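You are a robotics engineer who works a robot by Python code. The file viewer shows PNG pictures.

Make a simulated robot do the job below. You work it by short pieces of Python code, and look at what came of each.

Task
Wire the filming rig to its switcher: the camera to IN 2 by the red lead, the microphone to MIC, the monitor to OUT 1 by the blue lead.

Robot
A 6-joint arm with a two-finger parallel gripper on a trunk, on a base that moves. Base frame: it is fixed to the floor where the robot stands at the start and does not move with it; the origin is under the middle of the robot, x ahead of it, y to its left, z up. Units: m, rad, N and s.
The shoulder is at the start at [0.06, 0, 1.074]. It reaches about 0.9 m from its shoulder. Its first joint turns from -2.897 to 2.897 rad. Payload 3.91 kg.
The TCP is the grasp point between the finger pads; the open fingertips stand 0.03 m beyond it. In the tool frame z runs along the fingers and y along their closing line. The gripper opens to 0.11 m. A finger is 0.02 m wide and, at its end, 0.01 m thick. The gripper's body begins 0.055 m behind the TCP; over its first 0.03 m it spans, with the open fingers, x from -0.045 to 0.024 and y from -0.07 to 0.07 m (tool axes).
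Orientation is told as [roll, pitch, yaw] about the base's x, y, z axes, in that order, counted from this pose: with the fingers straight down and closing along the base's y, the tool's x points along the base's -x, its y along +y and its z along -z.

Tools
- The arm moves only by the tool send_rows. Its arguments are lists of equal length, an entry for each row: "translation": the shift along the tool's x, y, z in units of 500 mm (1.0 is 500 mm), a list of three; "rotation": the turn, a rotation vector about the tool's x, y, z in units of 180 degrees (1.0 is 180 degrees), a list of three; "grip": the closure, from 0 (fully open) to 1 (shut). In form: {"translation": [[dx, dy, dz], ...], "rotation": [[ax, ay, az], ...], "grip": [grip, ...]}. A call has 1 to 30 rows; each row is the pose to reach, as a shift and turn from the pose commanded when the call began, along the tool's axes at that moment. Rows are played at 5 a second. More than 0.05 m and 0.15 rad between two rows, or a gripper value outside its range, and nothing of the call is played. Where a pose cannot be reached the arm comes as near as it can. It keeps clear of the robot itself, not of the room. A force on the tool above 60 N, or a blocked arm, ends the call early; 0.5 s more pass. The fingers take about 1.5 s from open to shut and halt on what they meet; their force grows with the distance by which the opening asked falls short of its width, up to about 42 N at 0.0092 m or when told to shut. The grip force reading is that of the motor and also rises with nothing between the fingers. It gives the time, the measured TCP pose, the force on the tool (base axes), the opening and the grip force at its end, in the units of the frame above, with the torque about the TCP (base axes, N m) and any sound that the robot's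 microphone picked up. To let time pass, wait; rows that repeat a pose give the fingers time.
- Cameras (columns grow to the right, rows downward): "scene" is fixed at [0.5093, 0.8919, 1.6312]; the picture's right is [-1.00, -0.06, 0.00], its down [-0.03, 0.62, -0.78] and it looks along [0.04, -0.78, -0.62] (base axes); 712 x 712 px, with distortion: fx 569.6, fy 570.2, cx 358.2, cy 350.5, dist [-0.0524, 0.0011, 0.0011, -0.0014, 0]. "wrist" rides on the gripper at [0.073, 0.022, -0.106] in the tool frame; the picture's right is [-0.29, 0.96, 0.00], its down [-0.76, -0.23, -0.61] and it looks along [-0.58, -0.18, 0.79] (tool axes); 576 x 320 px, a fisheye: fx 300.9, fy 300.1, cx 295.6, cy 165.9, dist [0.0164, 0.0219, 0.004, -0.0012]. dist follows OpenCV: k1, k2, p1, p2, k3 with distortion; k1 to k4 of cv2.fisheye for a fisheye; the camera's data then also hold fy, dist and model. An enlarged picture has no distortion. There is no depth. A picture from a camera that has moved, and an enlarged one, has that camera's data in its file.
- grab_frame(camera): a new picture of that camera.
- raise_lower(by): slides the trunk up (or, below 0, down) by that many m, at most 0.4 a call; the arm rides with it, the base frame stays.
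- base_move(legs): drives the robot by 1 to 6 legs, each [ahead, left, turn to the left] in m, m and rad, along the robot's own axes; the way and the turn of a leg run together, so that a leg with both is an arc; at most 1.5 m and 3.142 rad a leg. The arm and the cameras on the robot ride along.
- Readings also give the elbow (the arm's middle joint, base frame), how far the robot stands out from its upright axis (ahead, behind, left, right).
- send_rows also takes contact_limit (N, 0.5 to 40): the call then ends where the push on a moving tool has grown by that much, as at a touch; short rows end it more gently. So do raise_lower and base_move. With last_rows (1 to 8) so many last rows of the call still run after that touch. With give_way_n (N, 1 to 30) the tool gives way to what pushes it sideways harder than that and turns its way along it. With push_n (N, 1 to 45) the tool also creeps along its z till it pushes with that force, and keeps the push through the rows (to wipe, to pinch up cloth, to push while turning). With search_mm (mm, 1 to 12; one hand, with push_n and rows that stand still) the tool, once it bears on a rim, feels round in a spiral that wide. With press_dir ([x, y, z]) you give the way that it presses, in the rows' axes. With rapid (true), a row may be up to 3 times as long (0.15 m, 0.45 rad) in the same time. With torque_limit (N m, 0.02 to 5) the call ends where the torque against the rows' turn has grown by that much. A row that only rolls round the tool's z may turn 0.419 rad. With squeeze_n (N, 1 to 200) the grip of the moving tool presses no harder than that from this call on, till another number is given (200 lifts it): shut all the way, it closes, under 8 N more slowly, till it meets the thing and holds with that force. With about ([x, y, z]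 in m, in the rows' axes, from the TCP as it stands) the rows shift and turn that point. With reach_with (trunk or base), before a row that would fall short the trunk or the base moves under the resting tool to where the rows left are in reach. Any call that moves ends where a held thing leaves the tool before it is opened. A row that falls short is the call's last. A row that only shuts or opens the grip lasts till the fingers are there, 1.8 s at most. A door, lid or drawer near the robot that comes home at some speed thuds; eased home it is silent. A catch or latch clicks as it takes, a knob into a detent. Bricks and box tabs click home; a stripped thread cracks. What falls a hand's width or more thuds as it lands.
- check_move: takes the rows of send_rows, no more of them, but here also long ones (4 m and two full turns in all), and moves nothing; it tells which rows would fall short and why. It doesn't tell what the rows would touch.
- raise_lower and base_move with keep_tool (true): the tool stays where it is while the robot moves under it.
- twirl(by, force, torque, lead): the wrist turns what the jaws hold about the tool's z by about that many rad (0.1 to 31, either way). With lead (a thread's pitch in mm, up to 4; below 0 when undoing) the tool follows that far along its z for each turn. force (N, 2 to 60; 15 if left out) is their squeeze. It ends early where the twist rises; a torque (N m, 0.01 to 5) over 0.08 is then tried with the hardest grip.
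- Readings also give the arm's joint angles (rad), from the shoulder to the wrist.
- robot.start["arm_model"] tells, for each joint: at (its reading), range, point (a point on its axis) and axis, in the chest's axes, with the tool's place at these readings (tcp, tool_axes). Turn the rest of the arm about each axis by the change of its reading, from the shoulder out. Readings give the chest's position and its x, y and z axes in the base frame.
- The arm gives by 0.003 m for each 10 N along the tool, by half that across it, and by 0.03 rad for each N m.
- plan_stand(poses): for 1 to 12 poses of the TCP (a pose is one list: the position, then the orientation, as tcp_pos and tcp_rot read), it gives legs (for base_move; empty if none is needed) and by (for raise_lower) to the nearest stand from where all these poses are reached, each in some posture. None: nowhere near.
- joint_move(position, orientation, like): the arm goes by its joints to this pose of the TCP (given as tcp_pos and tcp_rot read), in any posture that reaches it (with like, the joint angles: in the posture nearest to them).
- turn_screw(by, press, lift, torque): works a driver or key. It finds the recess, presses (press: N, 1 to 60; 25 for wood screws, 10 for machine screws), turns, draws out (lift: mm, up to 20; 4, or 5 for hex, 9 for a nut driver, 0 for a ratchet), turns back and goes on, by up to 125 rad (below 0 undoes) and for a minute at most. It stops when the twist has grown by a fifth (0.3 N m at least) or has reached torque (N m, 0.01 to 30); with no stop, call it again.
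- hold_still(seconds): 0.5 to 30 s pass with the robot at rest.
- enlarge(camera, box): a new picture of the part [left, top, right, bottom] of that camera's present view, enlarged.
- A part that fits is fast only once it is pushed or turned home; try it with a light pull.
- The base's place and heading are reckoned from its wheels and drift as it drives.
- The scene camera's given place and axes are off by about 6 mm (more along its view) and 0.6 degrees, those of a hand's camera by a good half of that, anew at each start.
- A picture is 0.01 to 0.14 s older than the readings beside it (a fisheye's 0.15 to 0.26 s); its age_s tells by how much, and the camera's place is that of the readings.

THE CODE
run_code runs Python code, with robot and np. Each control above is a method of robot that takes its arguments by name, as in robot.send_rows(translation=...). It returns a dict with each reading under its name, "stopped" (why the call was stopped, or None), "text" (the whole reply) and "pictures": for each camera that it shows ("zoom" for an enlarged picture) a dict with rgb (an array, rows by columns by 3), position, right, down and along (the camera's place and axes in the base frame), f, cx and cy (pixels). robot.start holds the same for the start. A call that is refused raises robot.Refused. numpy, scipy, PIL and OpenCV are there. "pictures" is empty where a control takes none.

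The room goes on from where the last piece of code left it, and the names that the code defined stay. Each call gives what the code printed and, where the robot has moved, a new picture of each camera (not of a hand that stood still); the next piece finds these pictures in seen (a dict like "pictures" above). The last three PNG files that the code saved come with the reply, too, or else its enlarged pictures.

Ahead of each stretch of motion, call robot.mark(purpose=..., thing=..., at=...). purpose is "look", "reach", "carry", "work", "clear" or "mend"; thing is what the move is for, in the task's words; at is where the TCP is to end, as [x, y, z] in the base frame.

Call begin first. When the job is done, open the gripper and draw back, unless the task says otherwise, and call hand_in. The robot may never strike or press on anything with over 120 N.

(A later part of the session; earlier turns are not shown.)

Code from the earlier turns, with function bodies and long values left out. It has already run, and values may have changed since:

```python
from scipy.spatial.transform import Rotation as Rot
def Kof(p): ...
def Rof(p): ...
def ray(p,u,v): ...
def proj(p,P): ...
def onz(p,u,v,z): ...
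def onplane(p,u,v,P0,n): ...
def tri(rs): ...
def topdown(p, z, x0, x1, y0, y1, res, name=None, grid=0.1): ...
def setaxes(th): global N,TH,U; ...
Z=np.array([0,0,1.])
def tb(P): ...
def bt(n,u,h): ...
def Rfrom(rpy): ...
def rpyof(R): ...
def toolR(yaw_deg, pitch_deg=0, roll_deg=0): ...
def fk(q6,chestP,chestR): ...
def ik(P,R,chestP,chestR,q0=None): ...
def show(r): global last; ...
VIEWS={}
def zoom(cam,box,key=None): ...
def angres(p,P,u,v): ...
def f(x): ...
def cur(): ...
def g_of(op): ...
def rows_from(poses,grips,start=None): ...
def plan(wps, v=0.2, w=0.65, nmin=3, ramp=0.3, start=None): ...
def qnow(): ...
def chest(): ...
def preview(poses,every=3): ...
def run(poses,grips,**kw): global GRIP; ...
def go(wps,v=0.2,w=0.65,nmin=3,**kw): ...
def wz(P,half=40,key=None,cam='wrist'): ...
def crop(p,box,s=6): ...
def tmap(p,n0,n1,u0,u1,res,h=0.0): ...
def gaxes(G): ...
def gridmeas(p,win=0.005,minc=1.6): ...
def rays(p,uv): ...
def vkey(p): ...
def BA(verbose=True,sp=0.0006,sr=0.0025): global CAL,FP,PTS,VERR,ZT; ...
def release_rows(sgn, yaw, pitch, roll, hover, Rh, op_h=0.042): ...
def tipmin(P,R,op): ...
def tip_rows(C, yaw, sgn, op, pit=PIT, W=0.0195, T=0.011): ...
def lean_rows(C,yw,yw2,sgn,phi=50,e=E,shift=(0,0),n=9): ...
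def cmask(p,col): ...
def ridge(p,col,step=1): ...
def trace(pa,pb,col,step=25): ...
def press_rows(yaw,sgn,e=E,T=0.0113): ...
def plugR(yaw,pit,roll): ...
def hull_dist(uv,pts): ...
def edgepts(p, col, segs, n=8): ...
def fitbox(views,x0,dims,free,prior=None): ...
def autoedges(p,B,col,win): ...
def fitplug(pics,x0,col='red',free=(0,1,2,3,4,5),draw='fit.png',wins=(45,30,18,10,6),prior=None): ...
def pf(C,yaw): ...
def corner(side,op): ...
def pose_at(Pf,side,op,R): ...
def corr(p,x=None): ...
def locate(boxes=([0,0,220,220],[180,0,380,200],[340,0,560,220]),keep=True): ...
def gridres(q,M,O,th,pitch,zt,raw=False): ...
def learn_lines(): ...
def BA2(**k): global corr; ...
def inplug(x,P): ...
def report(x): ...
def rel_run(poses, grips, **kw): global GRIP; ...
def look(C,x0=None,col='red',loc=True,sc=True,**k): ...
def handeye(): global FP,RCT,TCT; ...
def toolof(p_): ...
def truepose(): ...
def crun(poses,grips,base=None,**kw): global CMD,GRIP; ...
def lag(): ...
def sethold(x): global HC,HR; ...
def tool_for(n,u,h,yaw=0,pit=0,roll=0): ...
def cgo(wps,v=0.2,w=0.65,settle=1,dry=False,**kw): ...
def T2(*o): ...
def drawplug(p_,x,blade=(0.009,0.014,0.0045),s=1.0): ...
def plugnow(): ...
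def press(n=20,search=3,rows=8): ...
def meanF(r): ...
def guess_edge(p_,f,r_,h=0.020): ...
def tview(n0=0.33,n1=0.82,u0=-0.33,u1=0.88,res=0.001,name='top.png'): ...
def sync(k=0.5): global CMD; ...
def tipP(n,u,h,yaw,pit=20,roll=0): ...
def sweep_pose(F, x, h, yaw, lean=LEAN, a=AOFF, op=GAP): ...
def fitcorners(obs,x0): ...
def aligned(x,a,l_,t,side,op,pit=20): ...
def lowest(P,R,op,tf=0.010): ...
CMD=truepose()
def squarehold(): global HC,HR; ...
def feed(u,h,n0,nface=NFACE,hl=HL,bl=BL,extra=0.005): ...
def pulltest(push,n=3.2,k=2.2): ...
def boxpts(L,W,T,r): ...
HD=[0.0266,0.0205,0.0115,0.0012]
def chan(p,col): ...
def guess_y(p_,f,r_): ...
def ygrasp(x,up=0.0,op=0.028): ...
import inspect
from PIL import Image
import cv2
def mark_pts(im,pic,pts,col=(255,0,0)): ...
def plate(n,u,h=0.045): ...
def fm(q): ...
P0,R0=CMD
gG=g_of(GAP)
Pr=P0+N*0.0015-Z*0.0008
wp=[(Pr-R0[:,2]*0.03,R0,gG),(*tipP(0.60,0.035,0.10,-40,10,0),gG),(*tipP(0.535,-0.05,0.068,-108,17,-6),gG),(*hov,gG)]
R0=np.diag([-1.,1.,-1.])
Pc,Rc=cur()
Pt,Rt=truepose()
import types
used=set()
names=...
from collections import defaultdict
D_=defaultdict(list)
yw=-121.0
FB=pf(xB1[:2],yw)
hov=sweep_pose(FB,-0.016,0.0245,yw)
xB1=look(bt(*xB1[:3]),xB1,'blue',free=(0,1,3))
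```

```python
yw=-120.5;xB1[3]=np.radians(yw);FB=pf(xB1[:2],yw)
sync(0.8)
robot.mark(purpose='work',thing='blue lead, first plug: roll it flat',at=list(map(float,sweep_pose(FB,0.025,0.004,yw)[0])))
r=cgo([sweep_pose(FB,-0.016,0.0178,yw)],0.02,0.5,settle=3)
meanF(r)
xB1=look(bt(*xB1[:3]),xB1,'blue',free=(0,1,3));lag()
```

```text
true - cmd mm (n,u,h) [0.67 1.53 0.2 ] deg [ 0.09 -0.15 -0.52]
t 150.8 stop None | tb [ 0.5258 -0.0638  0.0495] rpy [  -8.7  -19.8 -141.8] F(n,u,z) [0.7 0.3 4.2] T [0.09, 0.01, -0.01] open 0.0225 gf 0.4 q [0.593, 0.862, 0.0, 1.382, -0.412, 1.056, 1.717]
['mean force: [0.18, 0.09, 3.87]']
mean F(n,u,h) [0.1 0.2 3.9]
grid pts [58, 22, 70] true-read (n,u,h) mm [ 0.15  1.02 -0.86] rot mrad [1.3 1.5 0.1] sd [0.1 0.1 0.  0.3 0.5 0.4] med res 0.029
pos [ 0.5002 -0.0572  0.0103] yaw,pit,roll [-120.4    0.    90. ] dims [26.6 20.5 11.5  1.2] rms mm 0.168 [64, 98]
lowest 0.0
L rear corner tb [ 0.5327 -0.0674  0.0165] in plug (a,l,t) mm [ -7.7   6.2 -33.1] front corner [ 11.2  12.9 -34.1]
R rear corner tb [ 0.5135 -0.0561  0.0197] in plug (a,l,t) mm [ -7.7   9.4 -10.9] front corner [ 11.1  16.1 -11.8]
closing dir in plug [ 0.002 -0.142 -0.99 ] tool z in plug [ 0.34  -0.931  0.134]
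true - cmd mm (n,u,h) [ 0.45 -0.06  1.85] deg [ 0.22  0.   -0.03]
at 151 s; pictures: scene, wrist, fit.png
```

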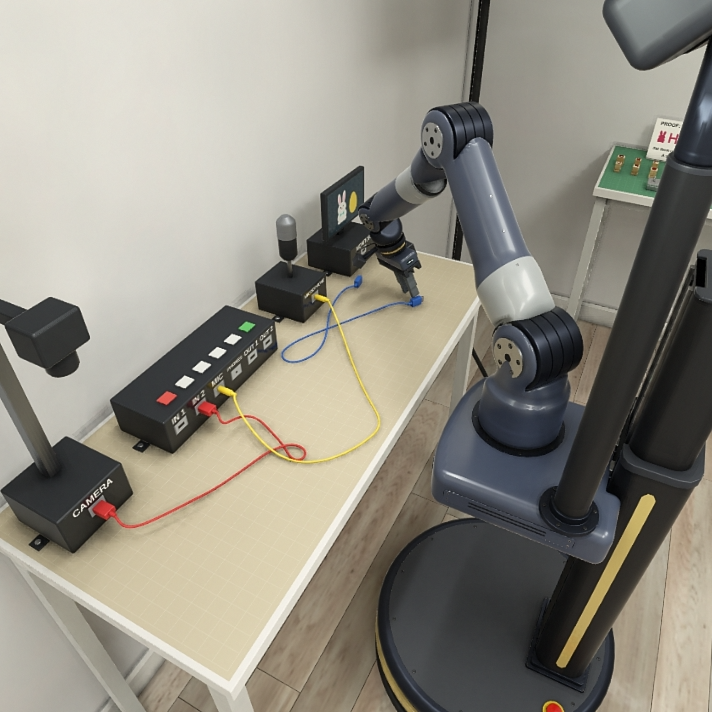

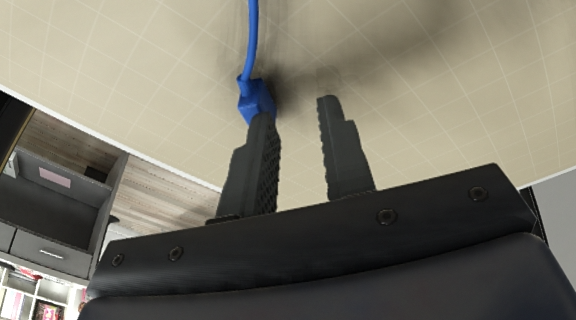

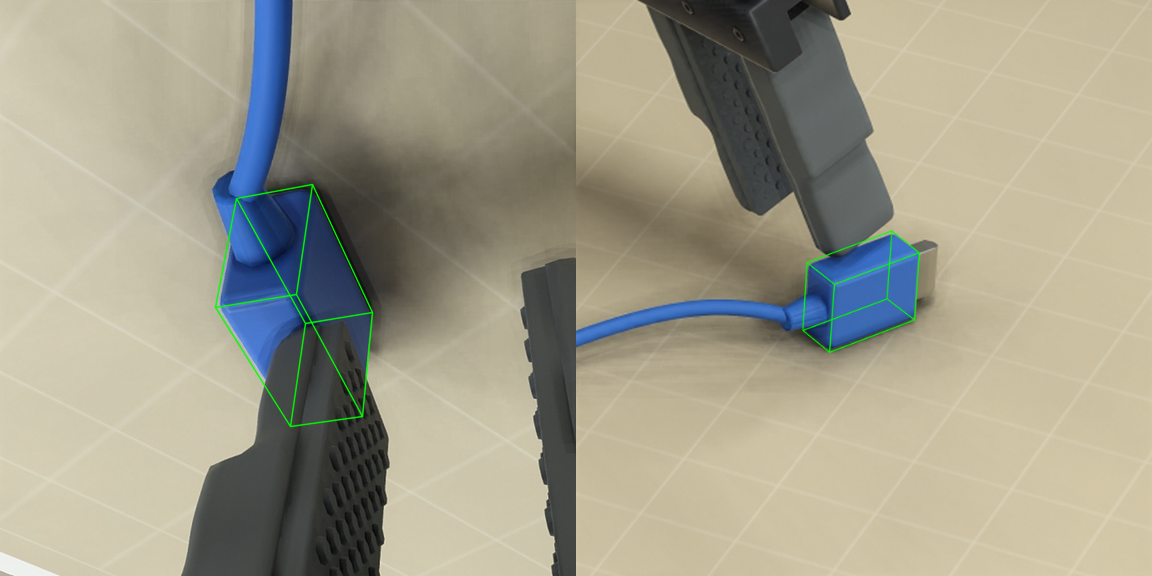

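```python
def arc_rows(F,yw,ths,sgn=1,dl=0.002):
    out=[]
    for th in ths:
        t=np.radians(119.3-th);ex,eh=0.0235*np.cos(t),0.0235*np.sin(t)
        d=np.interp(th,[0,50,70,86],[dl,dl,0.0012,0.0002])
        out.append(sweep2(F,ex-0.0045,eh-0.00063-d,yw,sgn))
    return out
def sweep2(F,x,h,yaw,sgn=1,lean=8,a=-0.0075,op=0.023):
    # sgn +1: roll to the right with the right finger; -1: mirror
    return pose_at(F(a,-sgn*(0.00575+x),h),-sgn,op,toolR(yaw,20,-sgn*lean))
pp=arc_rows(FB,yw,[2,6,12,19,27,36,45,54,63,71,78,83,86,86,86])
r=crun(pp,np.full(len(pp),gG));meanF(r)
xF=xB1.copy();cF=tb(FB(0,-0.00575-0.0095,0.0065));xF[:3]=cF;xF[5]=np.radians(175)
xF=look(bt(*xF[:3]),xF,'blue',free=(0,1,2,3,5));lag()
```

```text
t 153.9 stop None | tb [ 0.5006 -0.0465  0.042 ] rpy [  -8.3  -20.  -141.7] F(n,u,z) [ 0.  -0.1  0.4] T [-0.01, -0.02, -0.03] open 0.0227 gf 0.0 q [0.595, 0.817, 0.0, 1.511, -0.44, 0.974, 1.761]
['mean force: [0.41, 0.28, 0.38]']
mean F(n,u,h) [0.3 0.4 0.4]
grid pts [46, 16, 63] true-read (n,u,h) mm [-0.87  1.2   0.58] rot mrad [-1.1  1.6  0.1] sd [0.1 0.1 0.  0.3 0.7 0.4] med res 0.025
pos [ 0.4847 -0.045   0.0058] yaw,pit,roll [-130.7    0.   180.2] dims [26.6 20.5 11.5  1.2] rms mm 0.18 [73, 86]
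lowest -0.0
L rear corner tb [ 0.5058 -0.052   0.0088] in plug (a,l,t) mm [ -8.5 -20.6  -2.9] front corner [  9.8 -24.9  -9.7]
R rear corner tb [ 0.4865 -0.0406  0.0119] in plug (a,l,t) mm [-4.5  1.5 -6.1] front corner [ 13.8  -2.8 -12.9]
closing dir in plug [-0.176 -0.974  0.14 ] tool z in plug [0.362 0.069 0.93 ]
true - cmd mm (n,u,h) [ 0.26 -0.23 -0.15] deg [-0.24  0.02  0.01]
at 154 s; pictures: scene, wrist, fit.png
```

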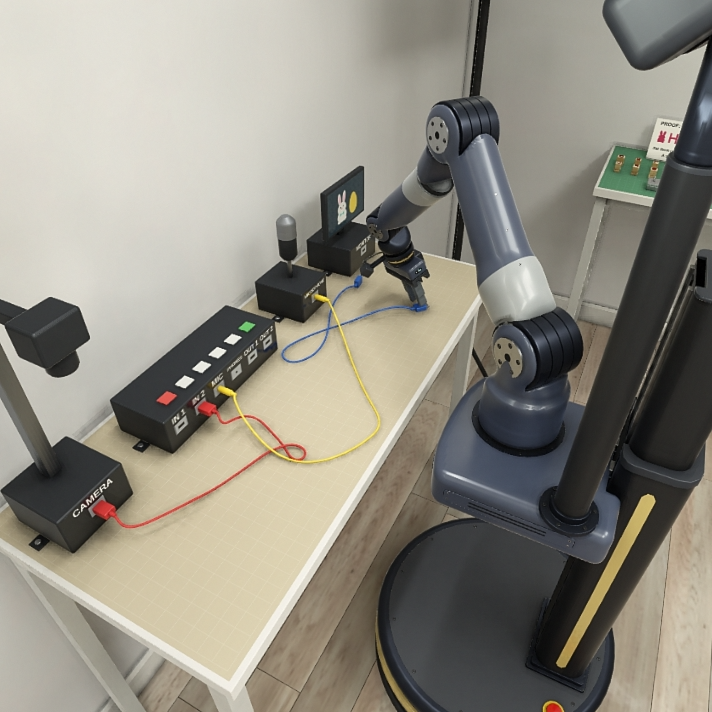

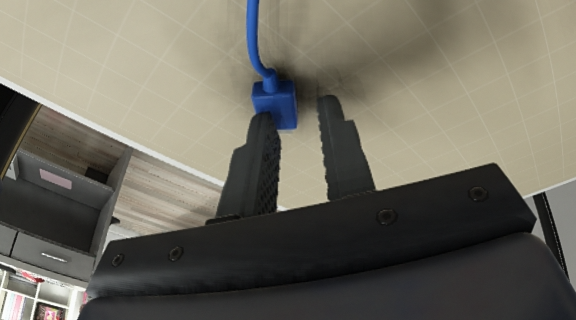

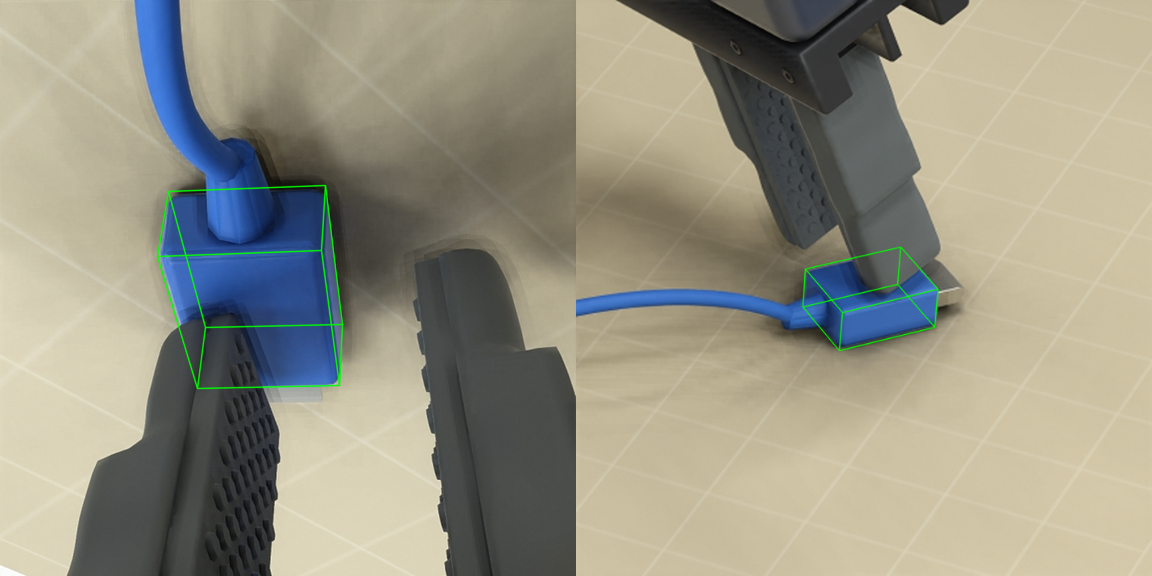

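```python
xF=np.r_[xF[:2],0.00575,xF[3],0,0,HD];yw=np.degrees(xF[3]);FB=pf(xF[:2],yw)
sync(0.7)
def flatgrasp(F,yw,h=0.0015,a=-0.008): return pose_at(F(a,0,h),0,0.028,toolR(yw,20))
g28=g_of(0.028)
robot.mark(purpose='reach',thing='blue lead, first plug',at=list(map(float,flatgrasp(FB,yw)[0])))
wp=[(*pose_at(FB(-0.0065,-0.008,0.0132),-1,0.0255,toolR(yw+3,20,-3)),g_of(0.0265)),
    (*flatgrasp(FB,yw,0.0128),g28),(*flatgrasp(FB,yw,0.007),g28),(*flatgrasp(FB,yw),g28)]
p,g=plan(wp,0.025,0.4,start=CMD);print(len(p))
r=crun(p+[p[-1]],np.r_[g,g[-1]])
x=look(bt(*xF[:3]),xF,'blue',free=(0,1,3),sc=False);lag()
```

```text
true - cmd mm (n,u,h) [ 0.26 -0.23 -0.15] deg [-0.24  0.02  0.01]
9
t 156.0 stop None | tb [ 0.4898 -0.0395  0.033 ] rpy [  -0.2  -20.1 -154.6] F(n,u,z) [ 0.1 -0.3  0.4] T [-0.01, 0.03, -0.03] open 0.0277 gf 0.1 q [0.597, 0.785, 0.0, 1.611, -0.469, 0.848, 2.012]
grid pts [47, 12, 73] true-read (n,u,h) mm [0.07 2.69 0.46] rot mrad [0.2 0.4 0.9] sd [0.1 0.1 0.  0.3 0.6 0.4] med res 0.019
pos [ 0.4844 -0.0447  0.0057] yaw,pit,roll [-131.1    0.     0. ] dims [26.6 20.5 11.5  1.2] rms mm 0.215 [75]
lowest 0.0
L rear corner tb [ 0.4997 -0.0477  0.0019] in plug (a,l,t) mm [-7.7 13.5 -3.8] front corner [11.1 13.7  3. ]
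R rear corner tb [ 0.4786 -0.0297  0.0021] in plug (a,l,t) mm [ -7.5 -14.2  -3.7] front corner [ 11.3 -14.    3.2]
closing dir in plug [-0.009  1.    -0.005] tool z in plug [ 0.342 -0.002 -0.94 ]
true - cmd mm (n,u,h) [-0.63  0.15  0.51] deg [0.27 0.1  0.11]
at 156 s; pictures: scene, wrist, fit.png
```

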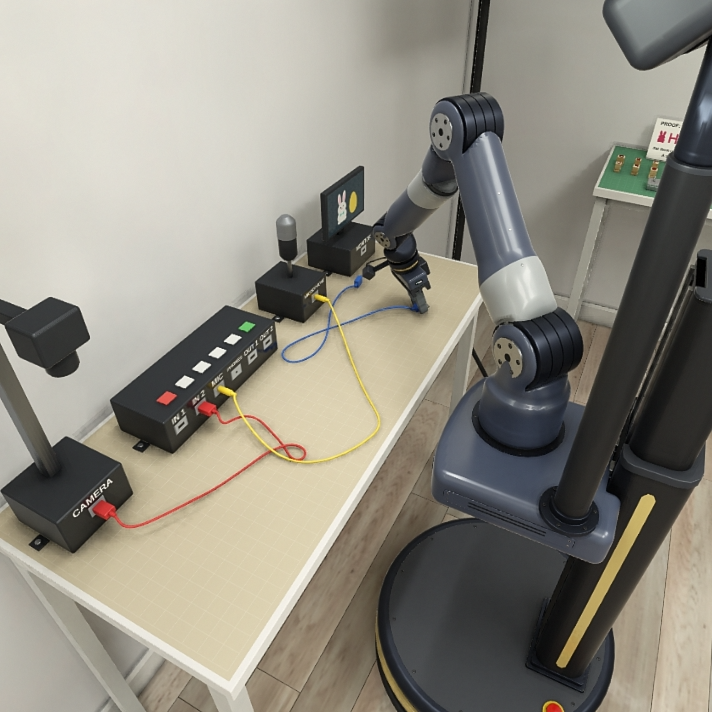

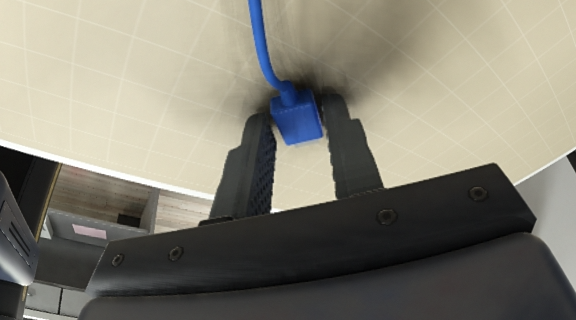

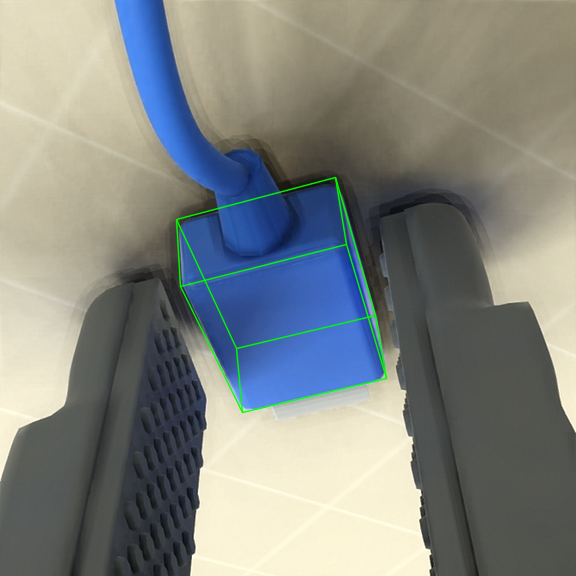

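```python
r=crun([CMD],np.array([1.0]),squeeze_n=200)
x=look(bt(*x[:3]),x,'blue',free=(0,1,3),sc=False);lag()
sethold(x);squarehold()
tview(n0=0.35,n1=0.8,u0=-0.33,u1=0.55,res=0.0008)
zc=wz(bt(0.63,0.12,0.01),50,cam='scene');Image.fromarray(zc['rgb']).save('chk.png')
```

```text
t 156.6 stop None | tb [ 0.4882 -0.039   0.0333] rpy [  -0.4  -20.  -154.6] F(n,u,z) [-1.5  0.1  2. ] T [0.07, 0.02, 0.0] open 0.0198 gf 42.1 q [0.597, 0.784, 0.0, 1.611, -0.469, 0.85, 2.011]
['mean force: [-0.33, 0.34, 0.03]']
grid pts [47, 13, 69] true-read (n,u,h) mm [ 0.66  2.42 -0.61] rot mrad [-0.1 -0.4  1.4] sd [0.1 0.1 0.  0.3 0.7 0.4] med res 0.02
pos [ 0.484  -0.0446  0.0057] yaw,pit,roll [-130.3    0.     0. ] dims [26.6 20.5 11.5  1.2] rms mm 0.239 [32]
lowest 0.0
L rear corner tb [ 0.4966 -0.0452  0.0015] in plug (a,l,t) mm [-7.7 10.  -4.3] front corner [11.1  9.9  2.6]
R rear corner tb [ 0.4816 -0.0323  0.0016] in plug (a,l,t) mm [-7.8 -9.8 -4.2] front corner [11.  -9.9  2.7]
closing dir in plug [ 0.006  1.    -0.005] tool z in plug [ 0.342 -0.007 -0.94 ]
true - cmd mm (n,u,h) [-0.68  0.14  0.02] deg [0.29 0.11 0.12]
hold c [ 1.3 -0.1 28.7] pitch 20.0
at 157 s; pictures: scene, wrist, fit.png, top.png, chk.png
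```

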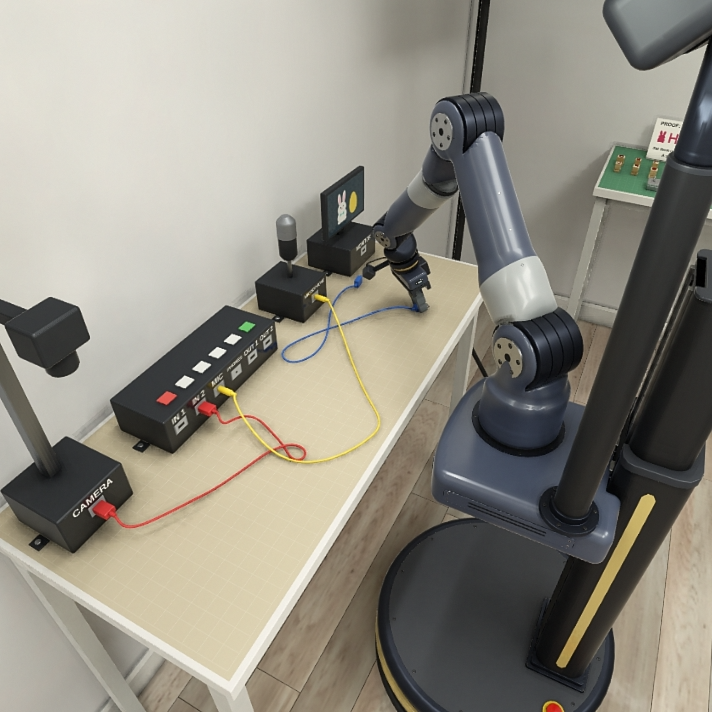

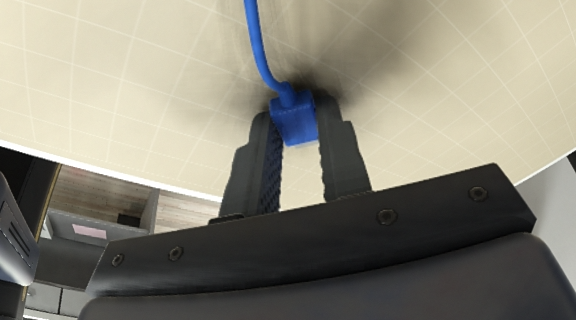

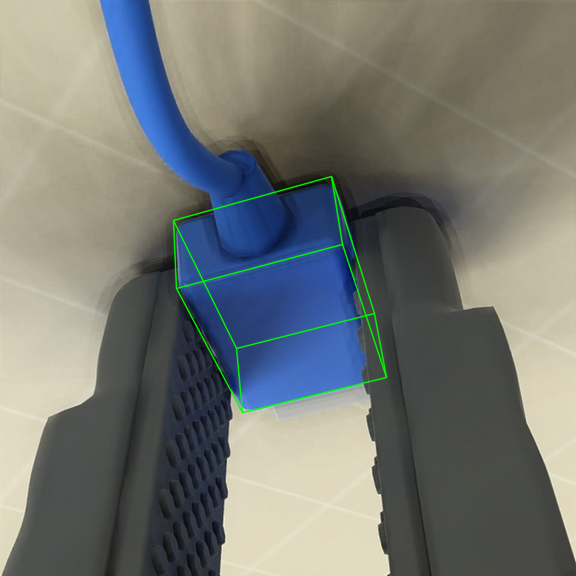

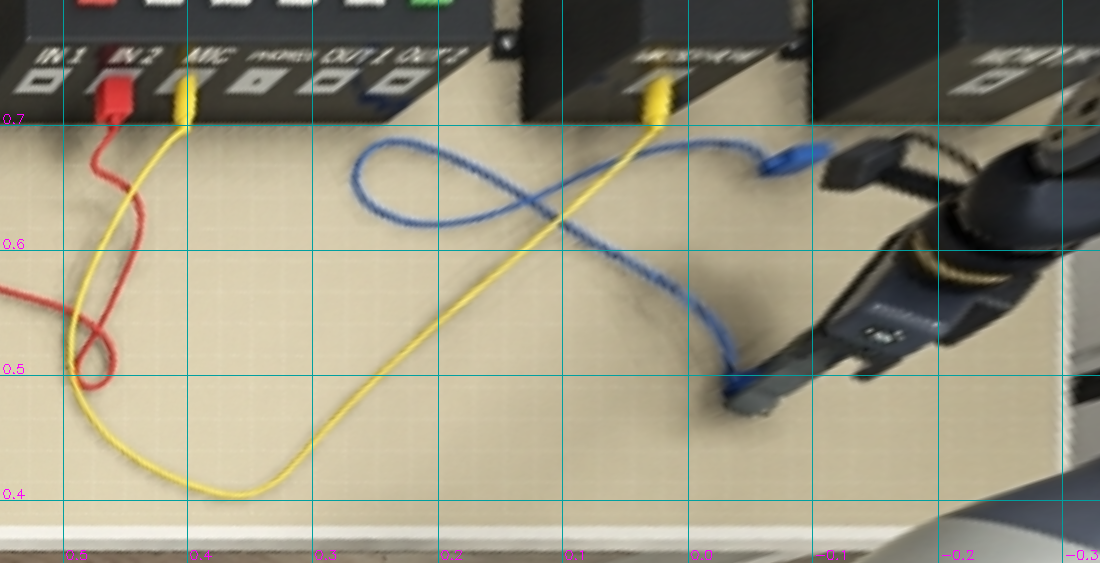

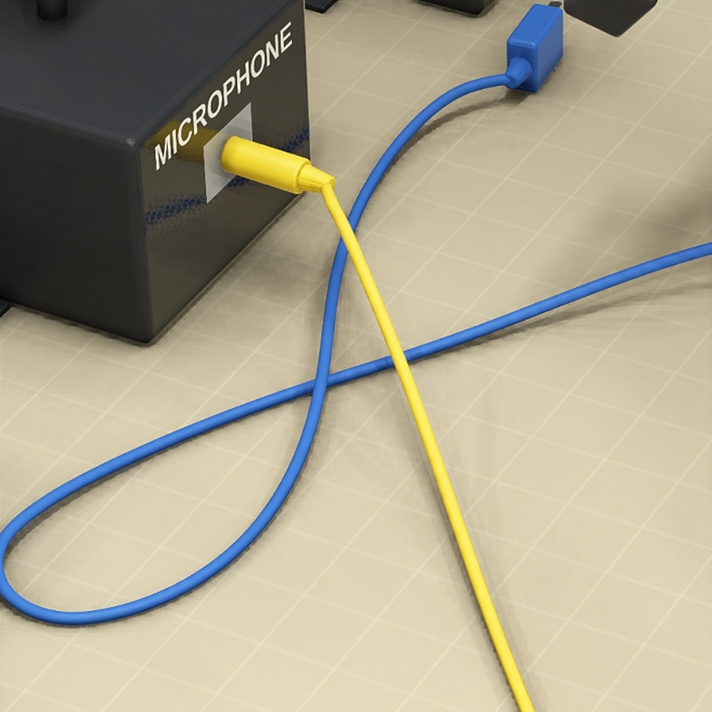

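```python
sync(1)
UM=-0.171
wp=[tool_for(0.484,-0.062,0.035,-125),tool_for(0.495,-0.16,0.06,-92,4),tool_for(0.545,-0.215,0.06,-52,6),tool_for(0.615,-0.185,0.05,-10,2),tool_for(0.645,UM-0.001,0.0455,-1),tool_for(0.662,UM,0.045)]
cgo(wp,0.2,0.75,dry=True)
p,g=plan(wp,0.2,0.75,start=CMD);print(len(p))
preview([tool_for(0.662,UM,0.045),tool_for(0.69,UM,0.045)],1)
```

```text
true - cmd mm (n,u,h) [-0.68  0.14  0.02] deg [0.29 0.11 0.12]
0 [ 0.49  -0.04   0.037] [ 0.6   0.77  1.61 -0.47  0.85  2.  ] err 0.0000 wrist [0.54 0.01 0.23] elbow [0.36 0.13 0.49]
3 [ 0.49  -0.094  0.078] [ 0.7   0.71  1.55 -0.43  0.83  1.55] err 0.0000 wrist [ 0.52 -0.03  0.27] elbow [0.33 0.12 0.51]
6 [ 0.497 -0.159  0.088] [ 0.84  0.76  1.41 -0.25  0.78  0.87] err 0.0000 wrist [ 0.5  -0.1   0.29] elbow [0.32 0.09 0.5 ]
9 [ 0.524 -0.202  0.088] [ 0.9   0.85  1.22 -0.08  0.83  0.27] err 0.0000 wrist [ 0.5  -0.16  0.29] elbow [0.33 0.06 0.48]
12 [ 0.557 -0.208  0.087] [ 0.9   0.91  1.11  0.07  0.87 -0.23] err 0.0000 wrist [ 0.52 -0.17  0.29] elbow [0.34 0.05 0.46]
15 [ 0.595 -0.189  0.08 ] [ 0.87  0.95  1.07  0.22  0.88 -0.71] err 0.0000 wrist [ 0.54 -0.17  0.28] elbow [0.35 0.05 0.45]
18 [ 0.649 -0.171  0.072] [ 0.81  1.04  0.94  0.31  0.95 -0.97] err 0.0000 wrist [ 0.58 -0.17  0.27] elbow [0.37 0.05 0.42]
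20 [ 0.653 -0.171  0.072] [ 0.81  1.04  0.92  0.31  0.95 -0.96] err 0.0000 wrist [ 0.58 -0.17  0.27] elbow [0.38 0.05 0.42]
every row is in reach
20
0 [ 0.653 -0.171  0.072] [ 0.81  1.04  0.92  0.31  0.95 -0.96] err 0.0000 wrist [ 0.58 -0.17  0.27] elbow [0.38 0.05 0.42]
1 [ 0.681 -0.171  0.072] [ 0.77  1.1   0.81  0.29  1.   -0.9 ] err 0.0000 wrist [ 0.61 -0.17  0.27] elbow [0.39 0.04 0.4 ]
at 157 s; pictures: scene, wrist
```

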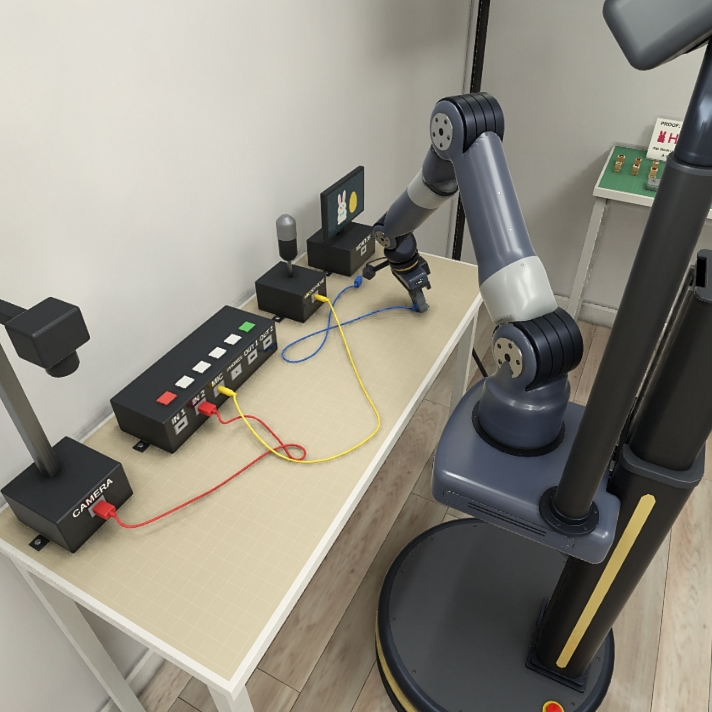

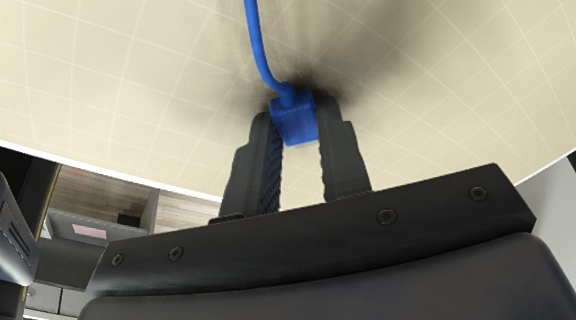

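```python
robot.mark(purpose='carry',thing='blue lead, first plug, to the monitor',at=list(map(float,tool_for(0.686,UM,0.045)[0])))
r=cgo(wp,0.2,0.75,settle=2)
locate();lag();x=plugnow()
w=wz(bt(0.68,UM,0.045),60);s=wz(bt(0.685,UM,0.045),14,cam='scene')
VIEWS['monW2']=w;VIEWS['monS2']=s
iw=drawplug(w,np.r_[x,HD]).copy();mark_pts(iw,w,plate(0.6992,UM));i2=drawplug(s,np.r_[x,HD]).copy();mark_pts(i2,s,plate(0.6992,UM))
Image.fromarray(np.hstack([cv2.resize(iw,(712,712)),i2])).save('chk.png')
Image.fromarray(np.hstack([cv2.resize(w['rgb'],(712,712)),s['rgb']])).save('raw.png')
```

```text
t 161.1 stop None | tb [ 0.6538 -0.1723  0.0732] rpy [ -0.1 -19.9 -24.2] F(n,u,z) [-0.1  0.6 -0.2] T [0.02, 0.03, -0.01] open 0.0201 gf 41.8 q [0.808, 1.044, 0.0, 0.922, 0.307, 0.953, -0.958]
['mean force: [-0.14, 0.08, -0.08]']
grid pts [36, 18, 47] true-read (n,u,h) mm [ 1.19 -0.52 -0.52] rot mrad [ 0.4 -1.2 -0.1] sd [0.1 0.1 0.1 0.7 0.5 0.4] med res 0.02
true - cmd mm (n,u,h) [ 0.03 -0.18  0.75] deg [ 0.03  0.13 -0.07]
plug by hold [ 0.662  -0.1712  0.0457] [-0.1  0.1 -0. ] front gap mm 24.2
at 161 s; pictures: scene, wrist, chk.png, raw.png
```

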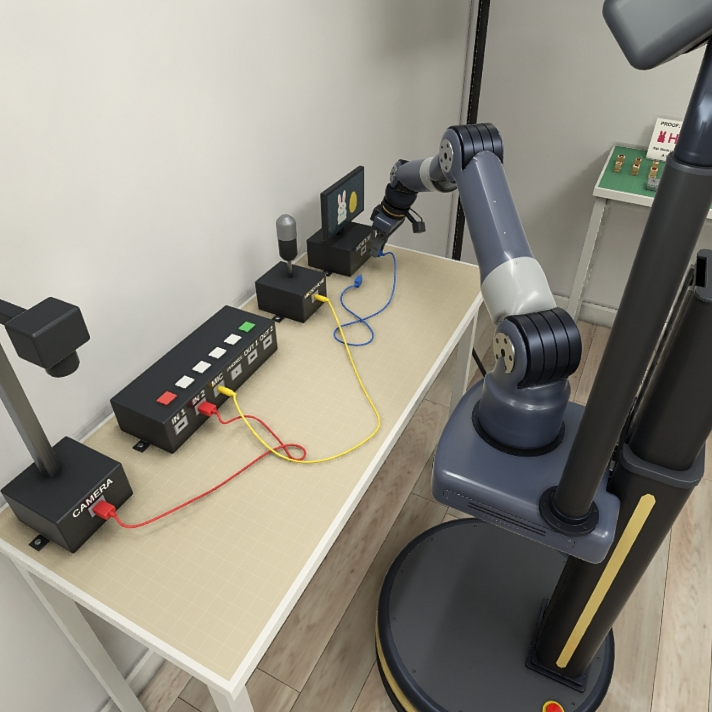

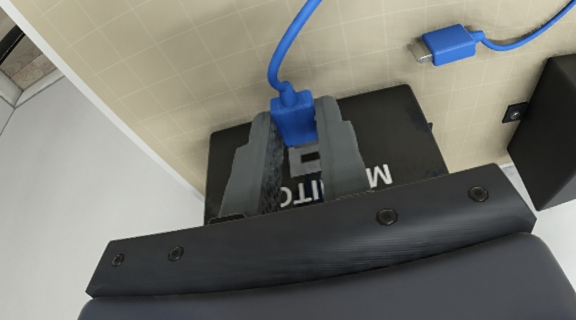

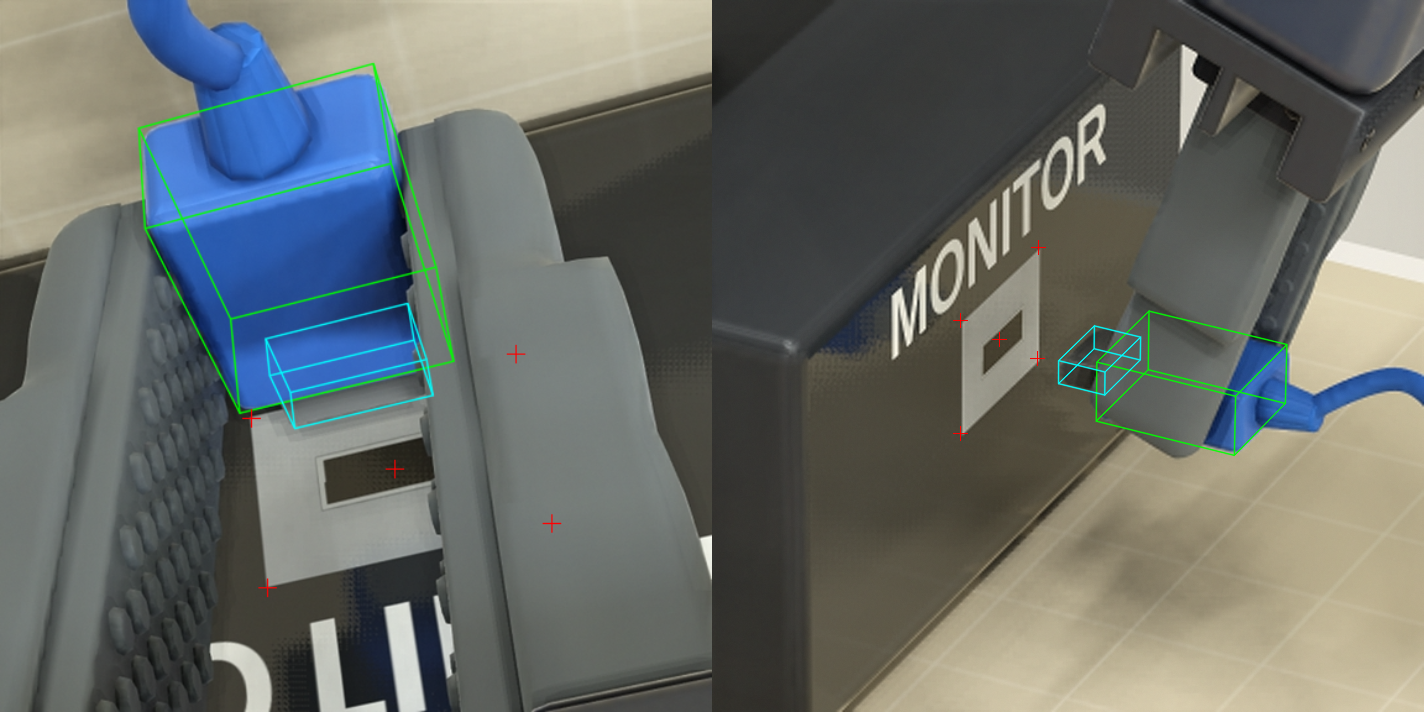

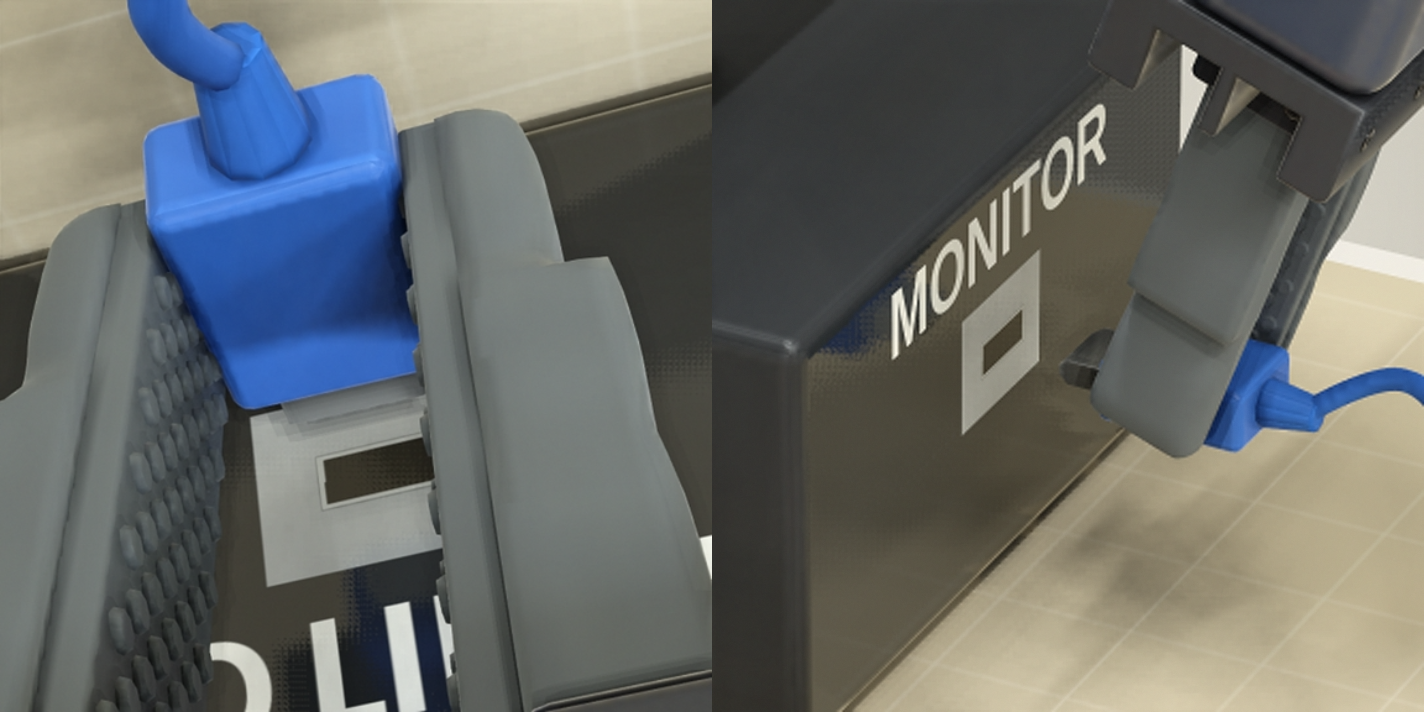

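```python
sync(0.8)
robot.mark(purpose='work',thing='blue lead into the monitor',at=list(map(float,tool_for(0.686,UM,0.045)[0])))
p=feed(UM,0.0448,0.662,nface=0.6992,hl=0.0133,bl=0.009,extra=0.0055);p=p+[p[-1]]
r=crun(p,np.ones(len(p)),contact_limit=20)
locate();x=plugnow()
s=wz(bt(0.69,UM,0.045),14,cam='scene');w=wz(bt(0.69,UM,0.045),60)
Image.fromarray(np.hstack([cv2.resize(w['rgb'],(712,712)),s['rgb']])).save('raw.png')
```

```text
true - cmd mm (n,u,h) [ 0.03 -0.18  0.75] deg [ 0.03  0.13 -0.07]
t 164.3 stop None | tb [ 0.6763 -0.1709  0.0728] rpy [ -0.1 -19.5 -24.2] F(n,u,z) [-12.8   0.9   0.7] T [0.12, 0.31, 0.05] open 0.0201 gf 41.8 q [0.778, 1.098, 0.0, 0.815, 0.281, 1.0, -0.904]
['heard: snap']
grid pts [33, 10, 35] true-read (n,u,h) mm [ 0.11 -0.56  0.2 ] rot mrad [-1.5  0.8 -1.2] sd [0.1 0.1 0.1 1.  0.7 0.5] med res 0.017
plug by hold [ 0.685  -0.171   0.0447] [-0.1  0.5 -0. ] front gap mm 1.2
at 164 s; pictures: scene, wrist, raw.png
```

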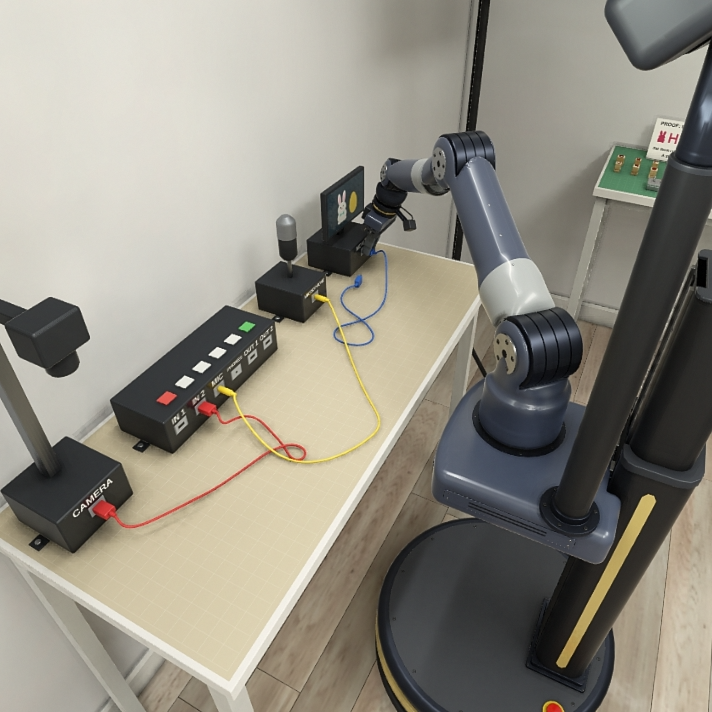

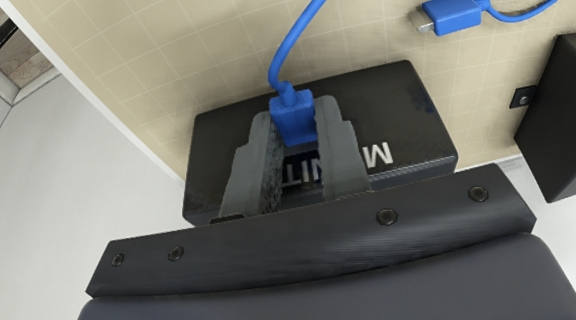

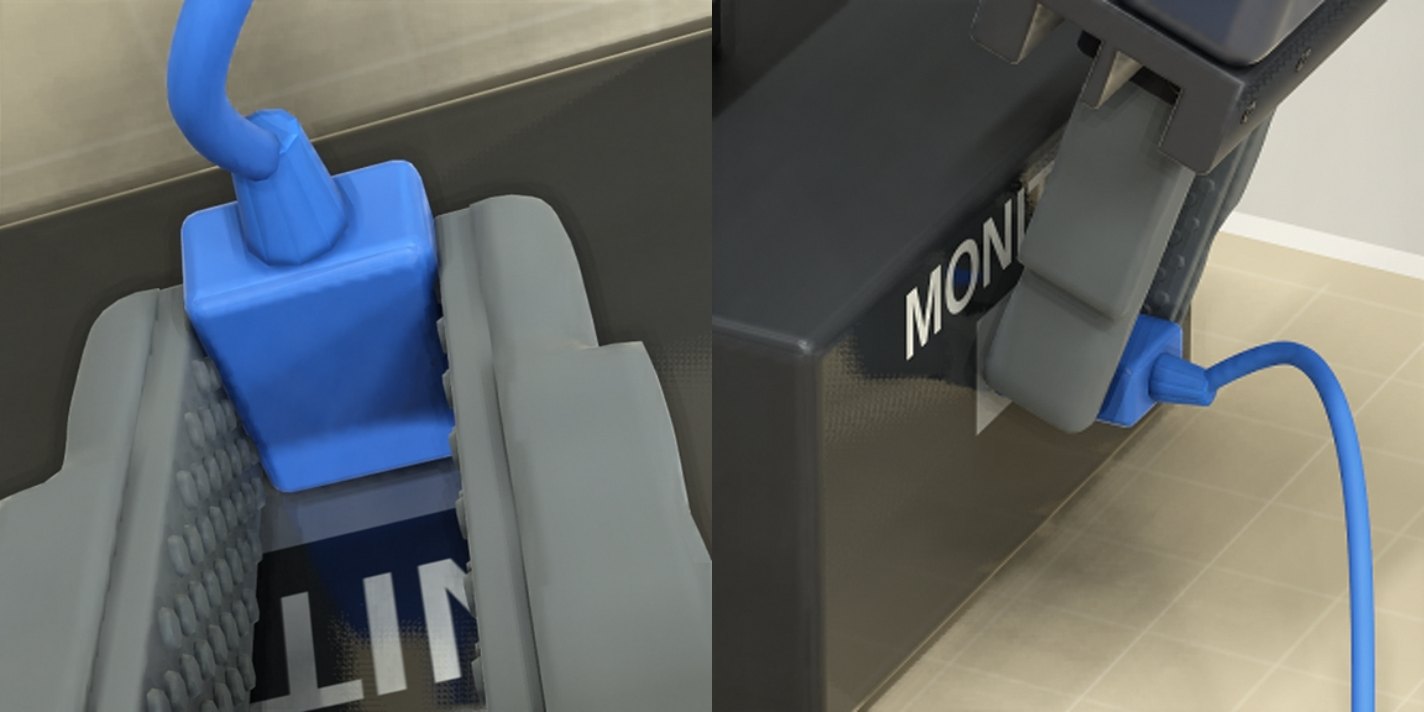

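```python
x=pulltest(12.8,3.4)
tview(n0=0.35,n1=0.8,u0=-0.33,u1=0.55,res=0.0008)
xB2=np.array([0.665,-0.075,0.01025,np.radians(-84),0,np.pi/2])
pw=wz(bt(*xB2[:3]),45);ps_=wz(bt(*xB2[:3]),16,cam='scene')
xB2=fitplug([pw,ps_],xB2,'blue',free=(0,1,3))
zc=wz(bt(0.61,0.03,0.01),50,cam='scene');Image.fromarray(zc['rgb']).save('chk.png')
```

```text
t 165.6 stop None | tb [ 0.676  -0.1709  0.0724] rpy [ -0.1 -20.3 -24.1] F(n,u,z) [ 2.2  0.4 -0.8] T [0.03, -0.02, 0.08] open 0.0197 gf 41.9 q [0.784, 1.087, 0.0, 0.838, 0.297, 0.979, -0.922]
['mean force: [1.3, 0.01, -0.59]']
mean F(n,u,h) [ 1.2  0.5 -0.6]
grid pts [32, 11, 35] true-read (n,u,h) mm [0.89 0.08 0.41] rot mrad [ 0.4 -1.5  0.4] sd [0.1 0.1 0.1 1.  0.7 0.5] med res 0.018
plug by hold [ 0.685  -0.171   0.0445] [-0.  -0.3 -0.1] front gap mm 1.2
pos [ 0.6653 -0.0741  0.0103] yaw,pit,roll [-81.9   0.   90. ] dims [26.6 20.5 11.5  1.2] rms mm 0.204 [89, 109]
lowest 0.0
at 166 s; pictures: scene, wrist, top.png, fit.png, chk.png
```

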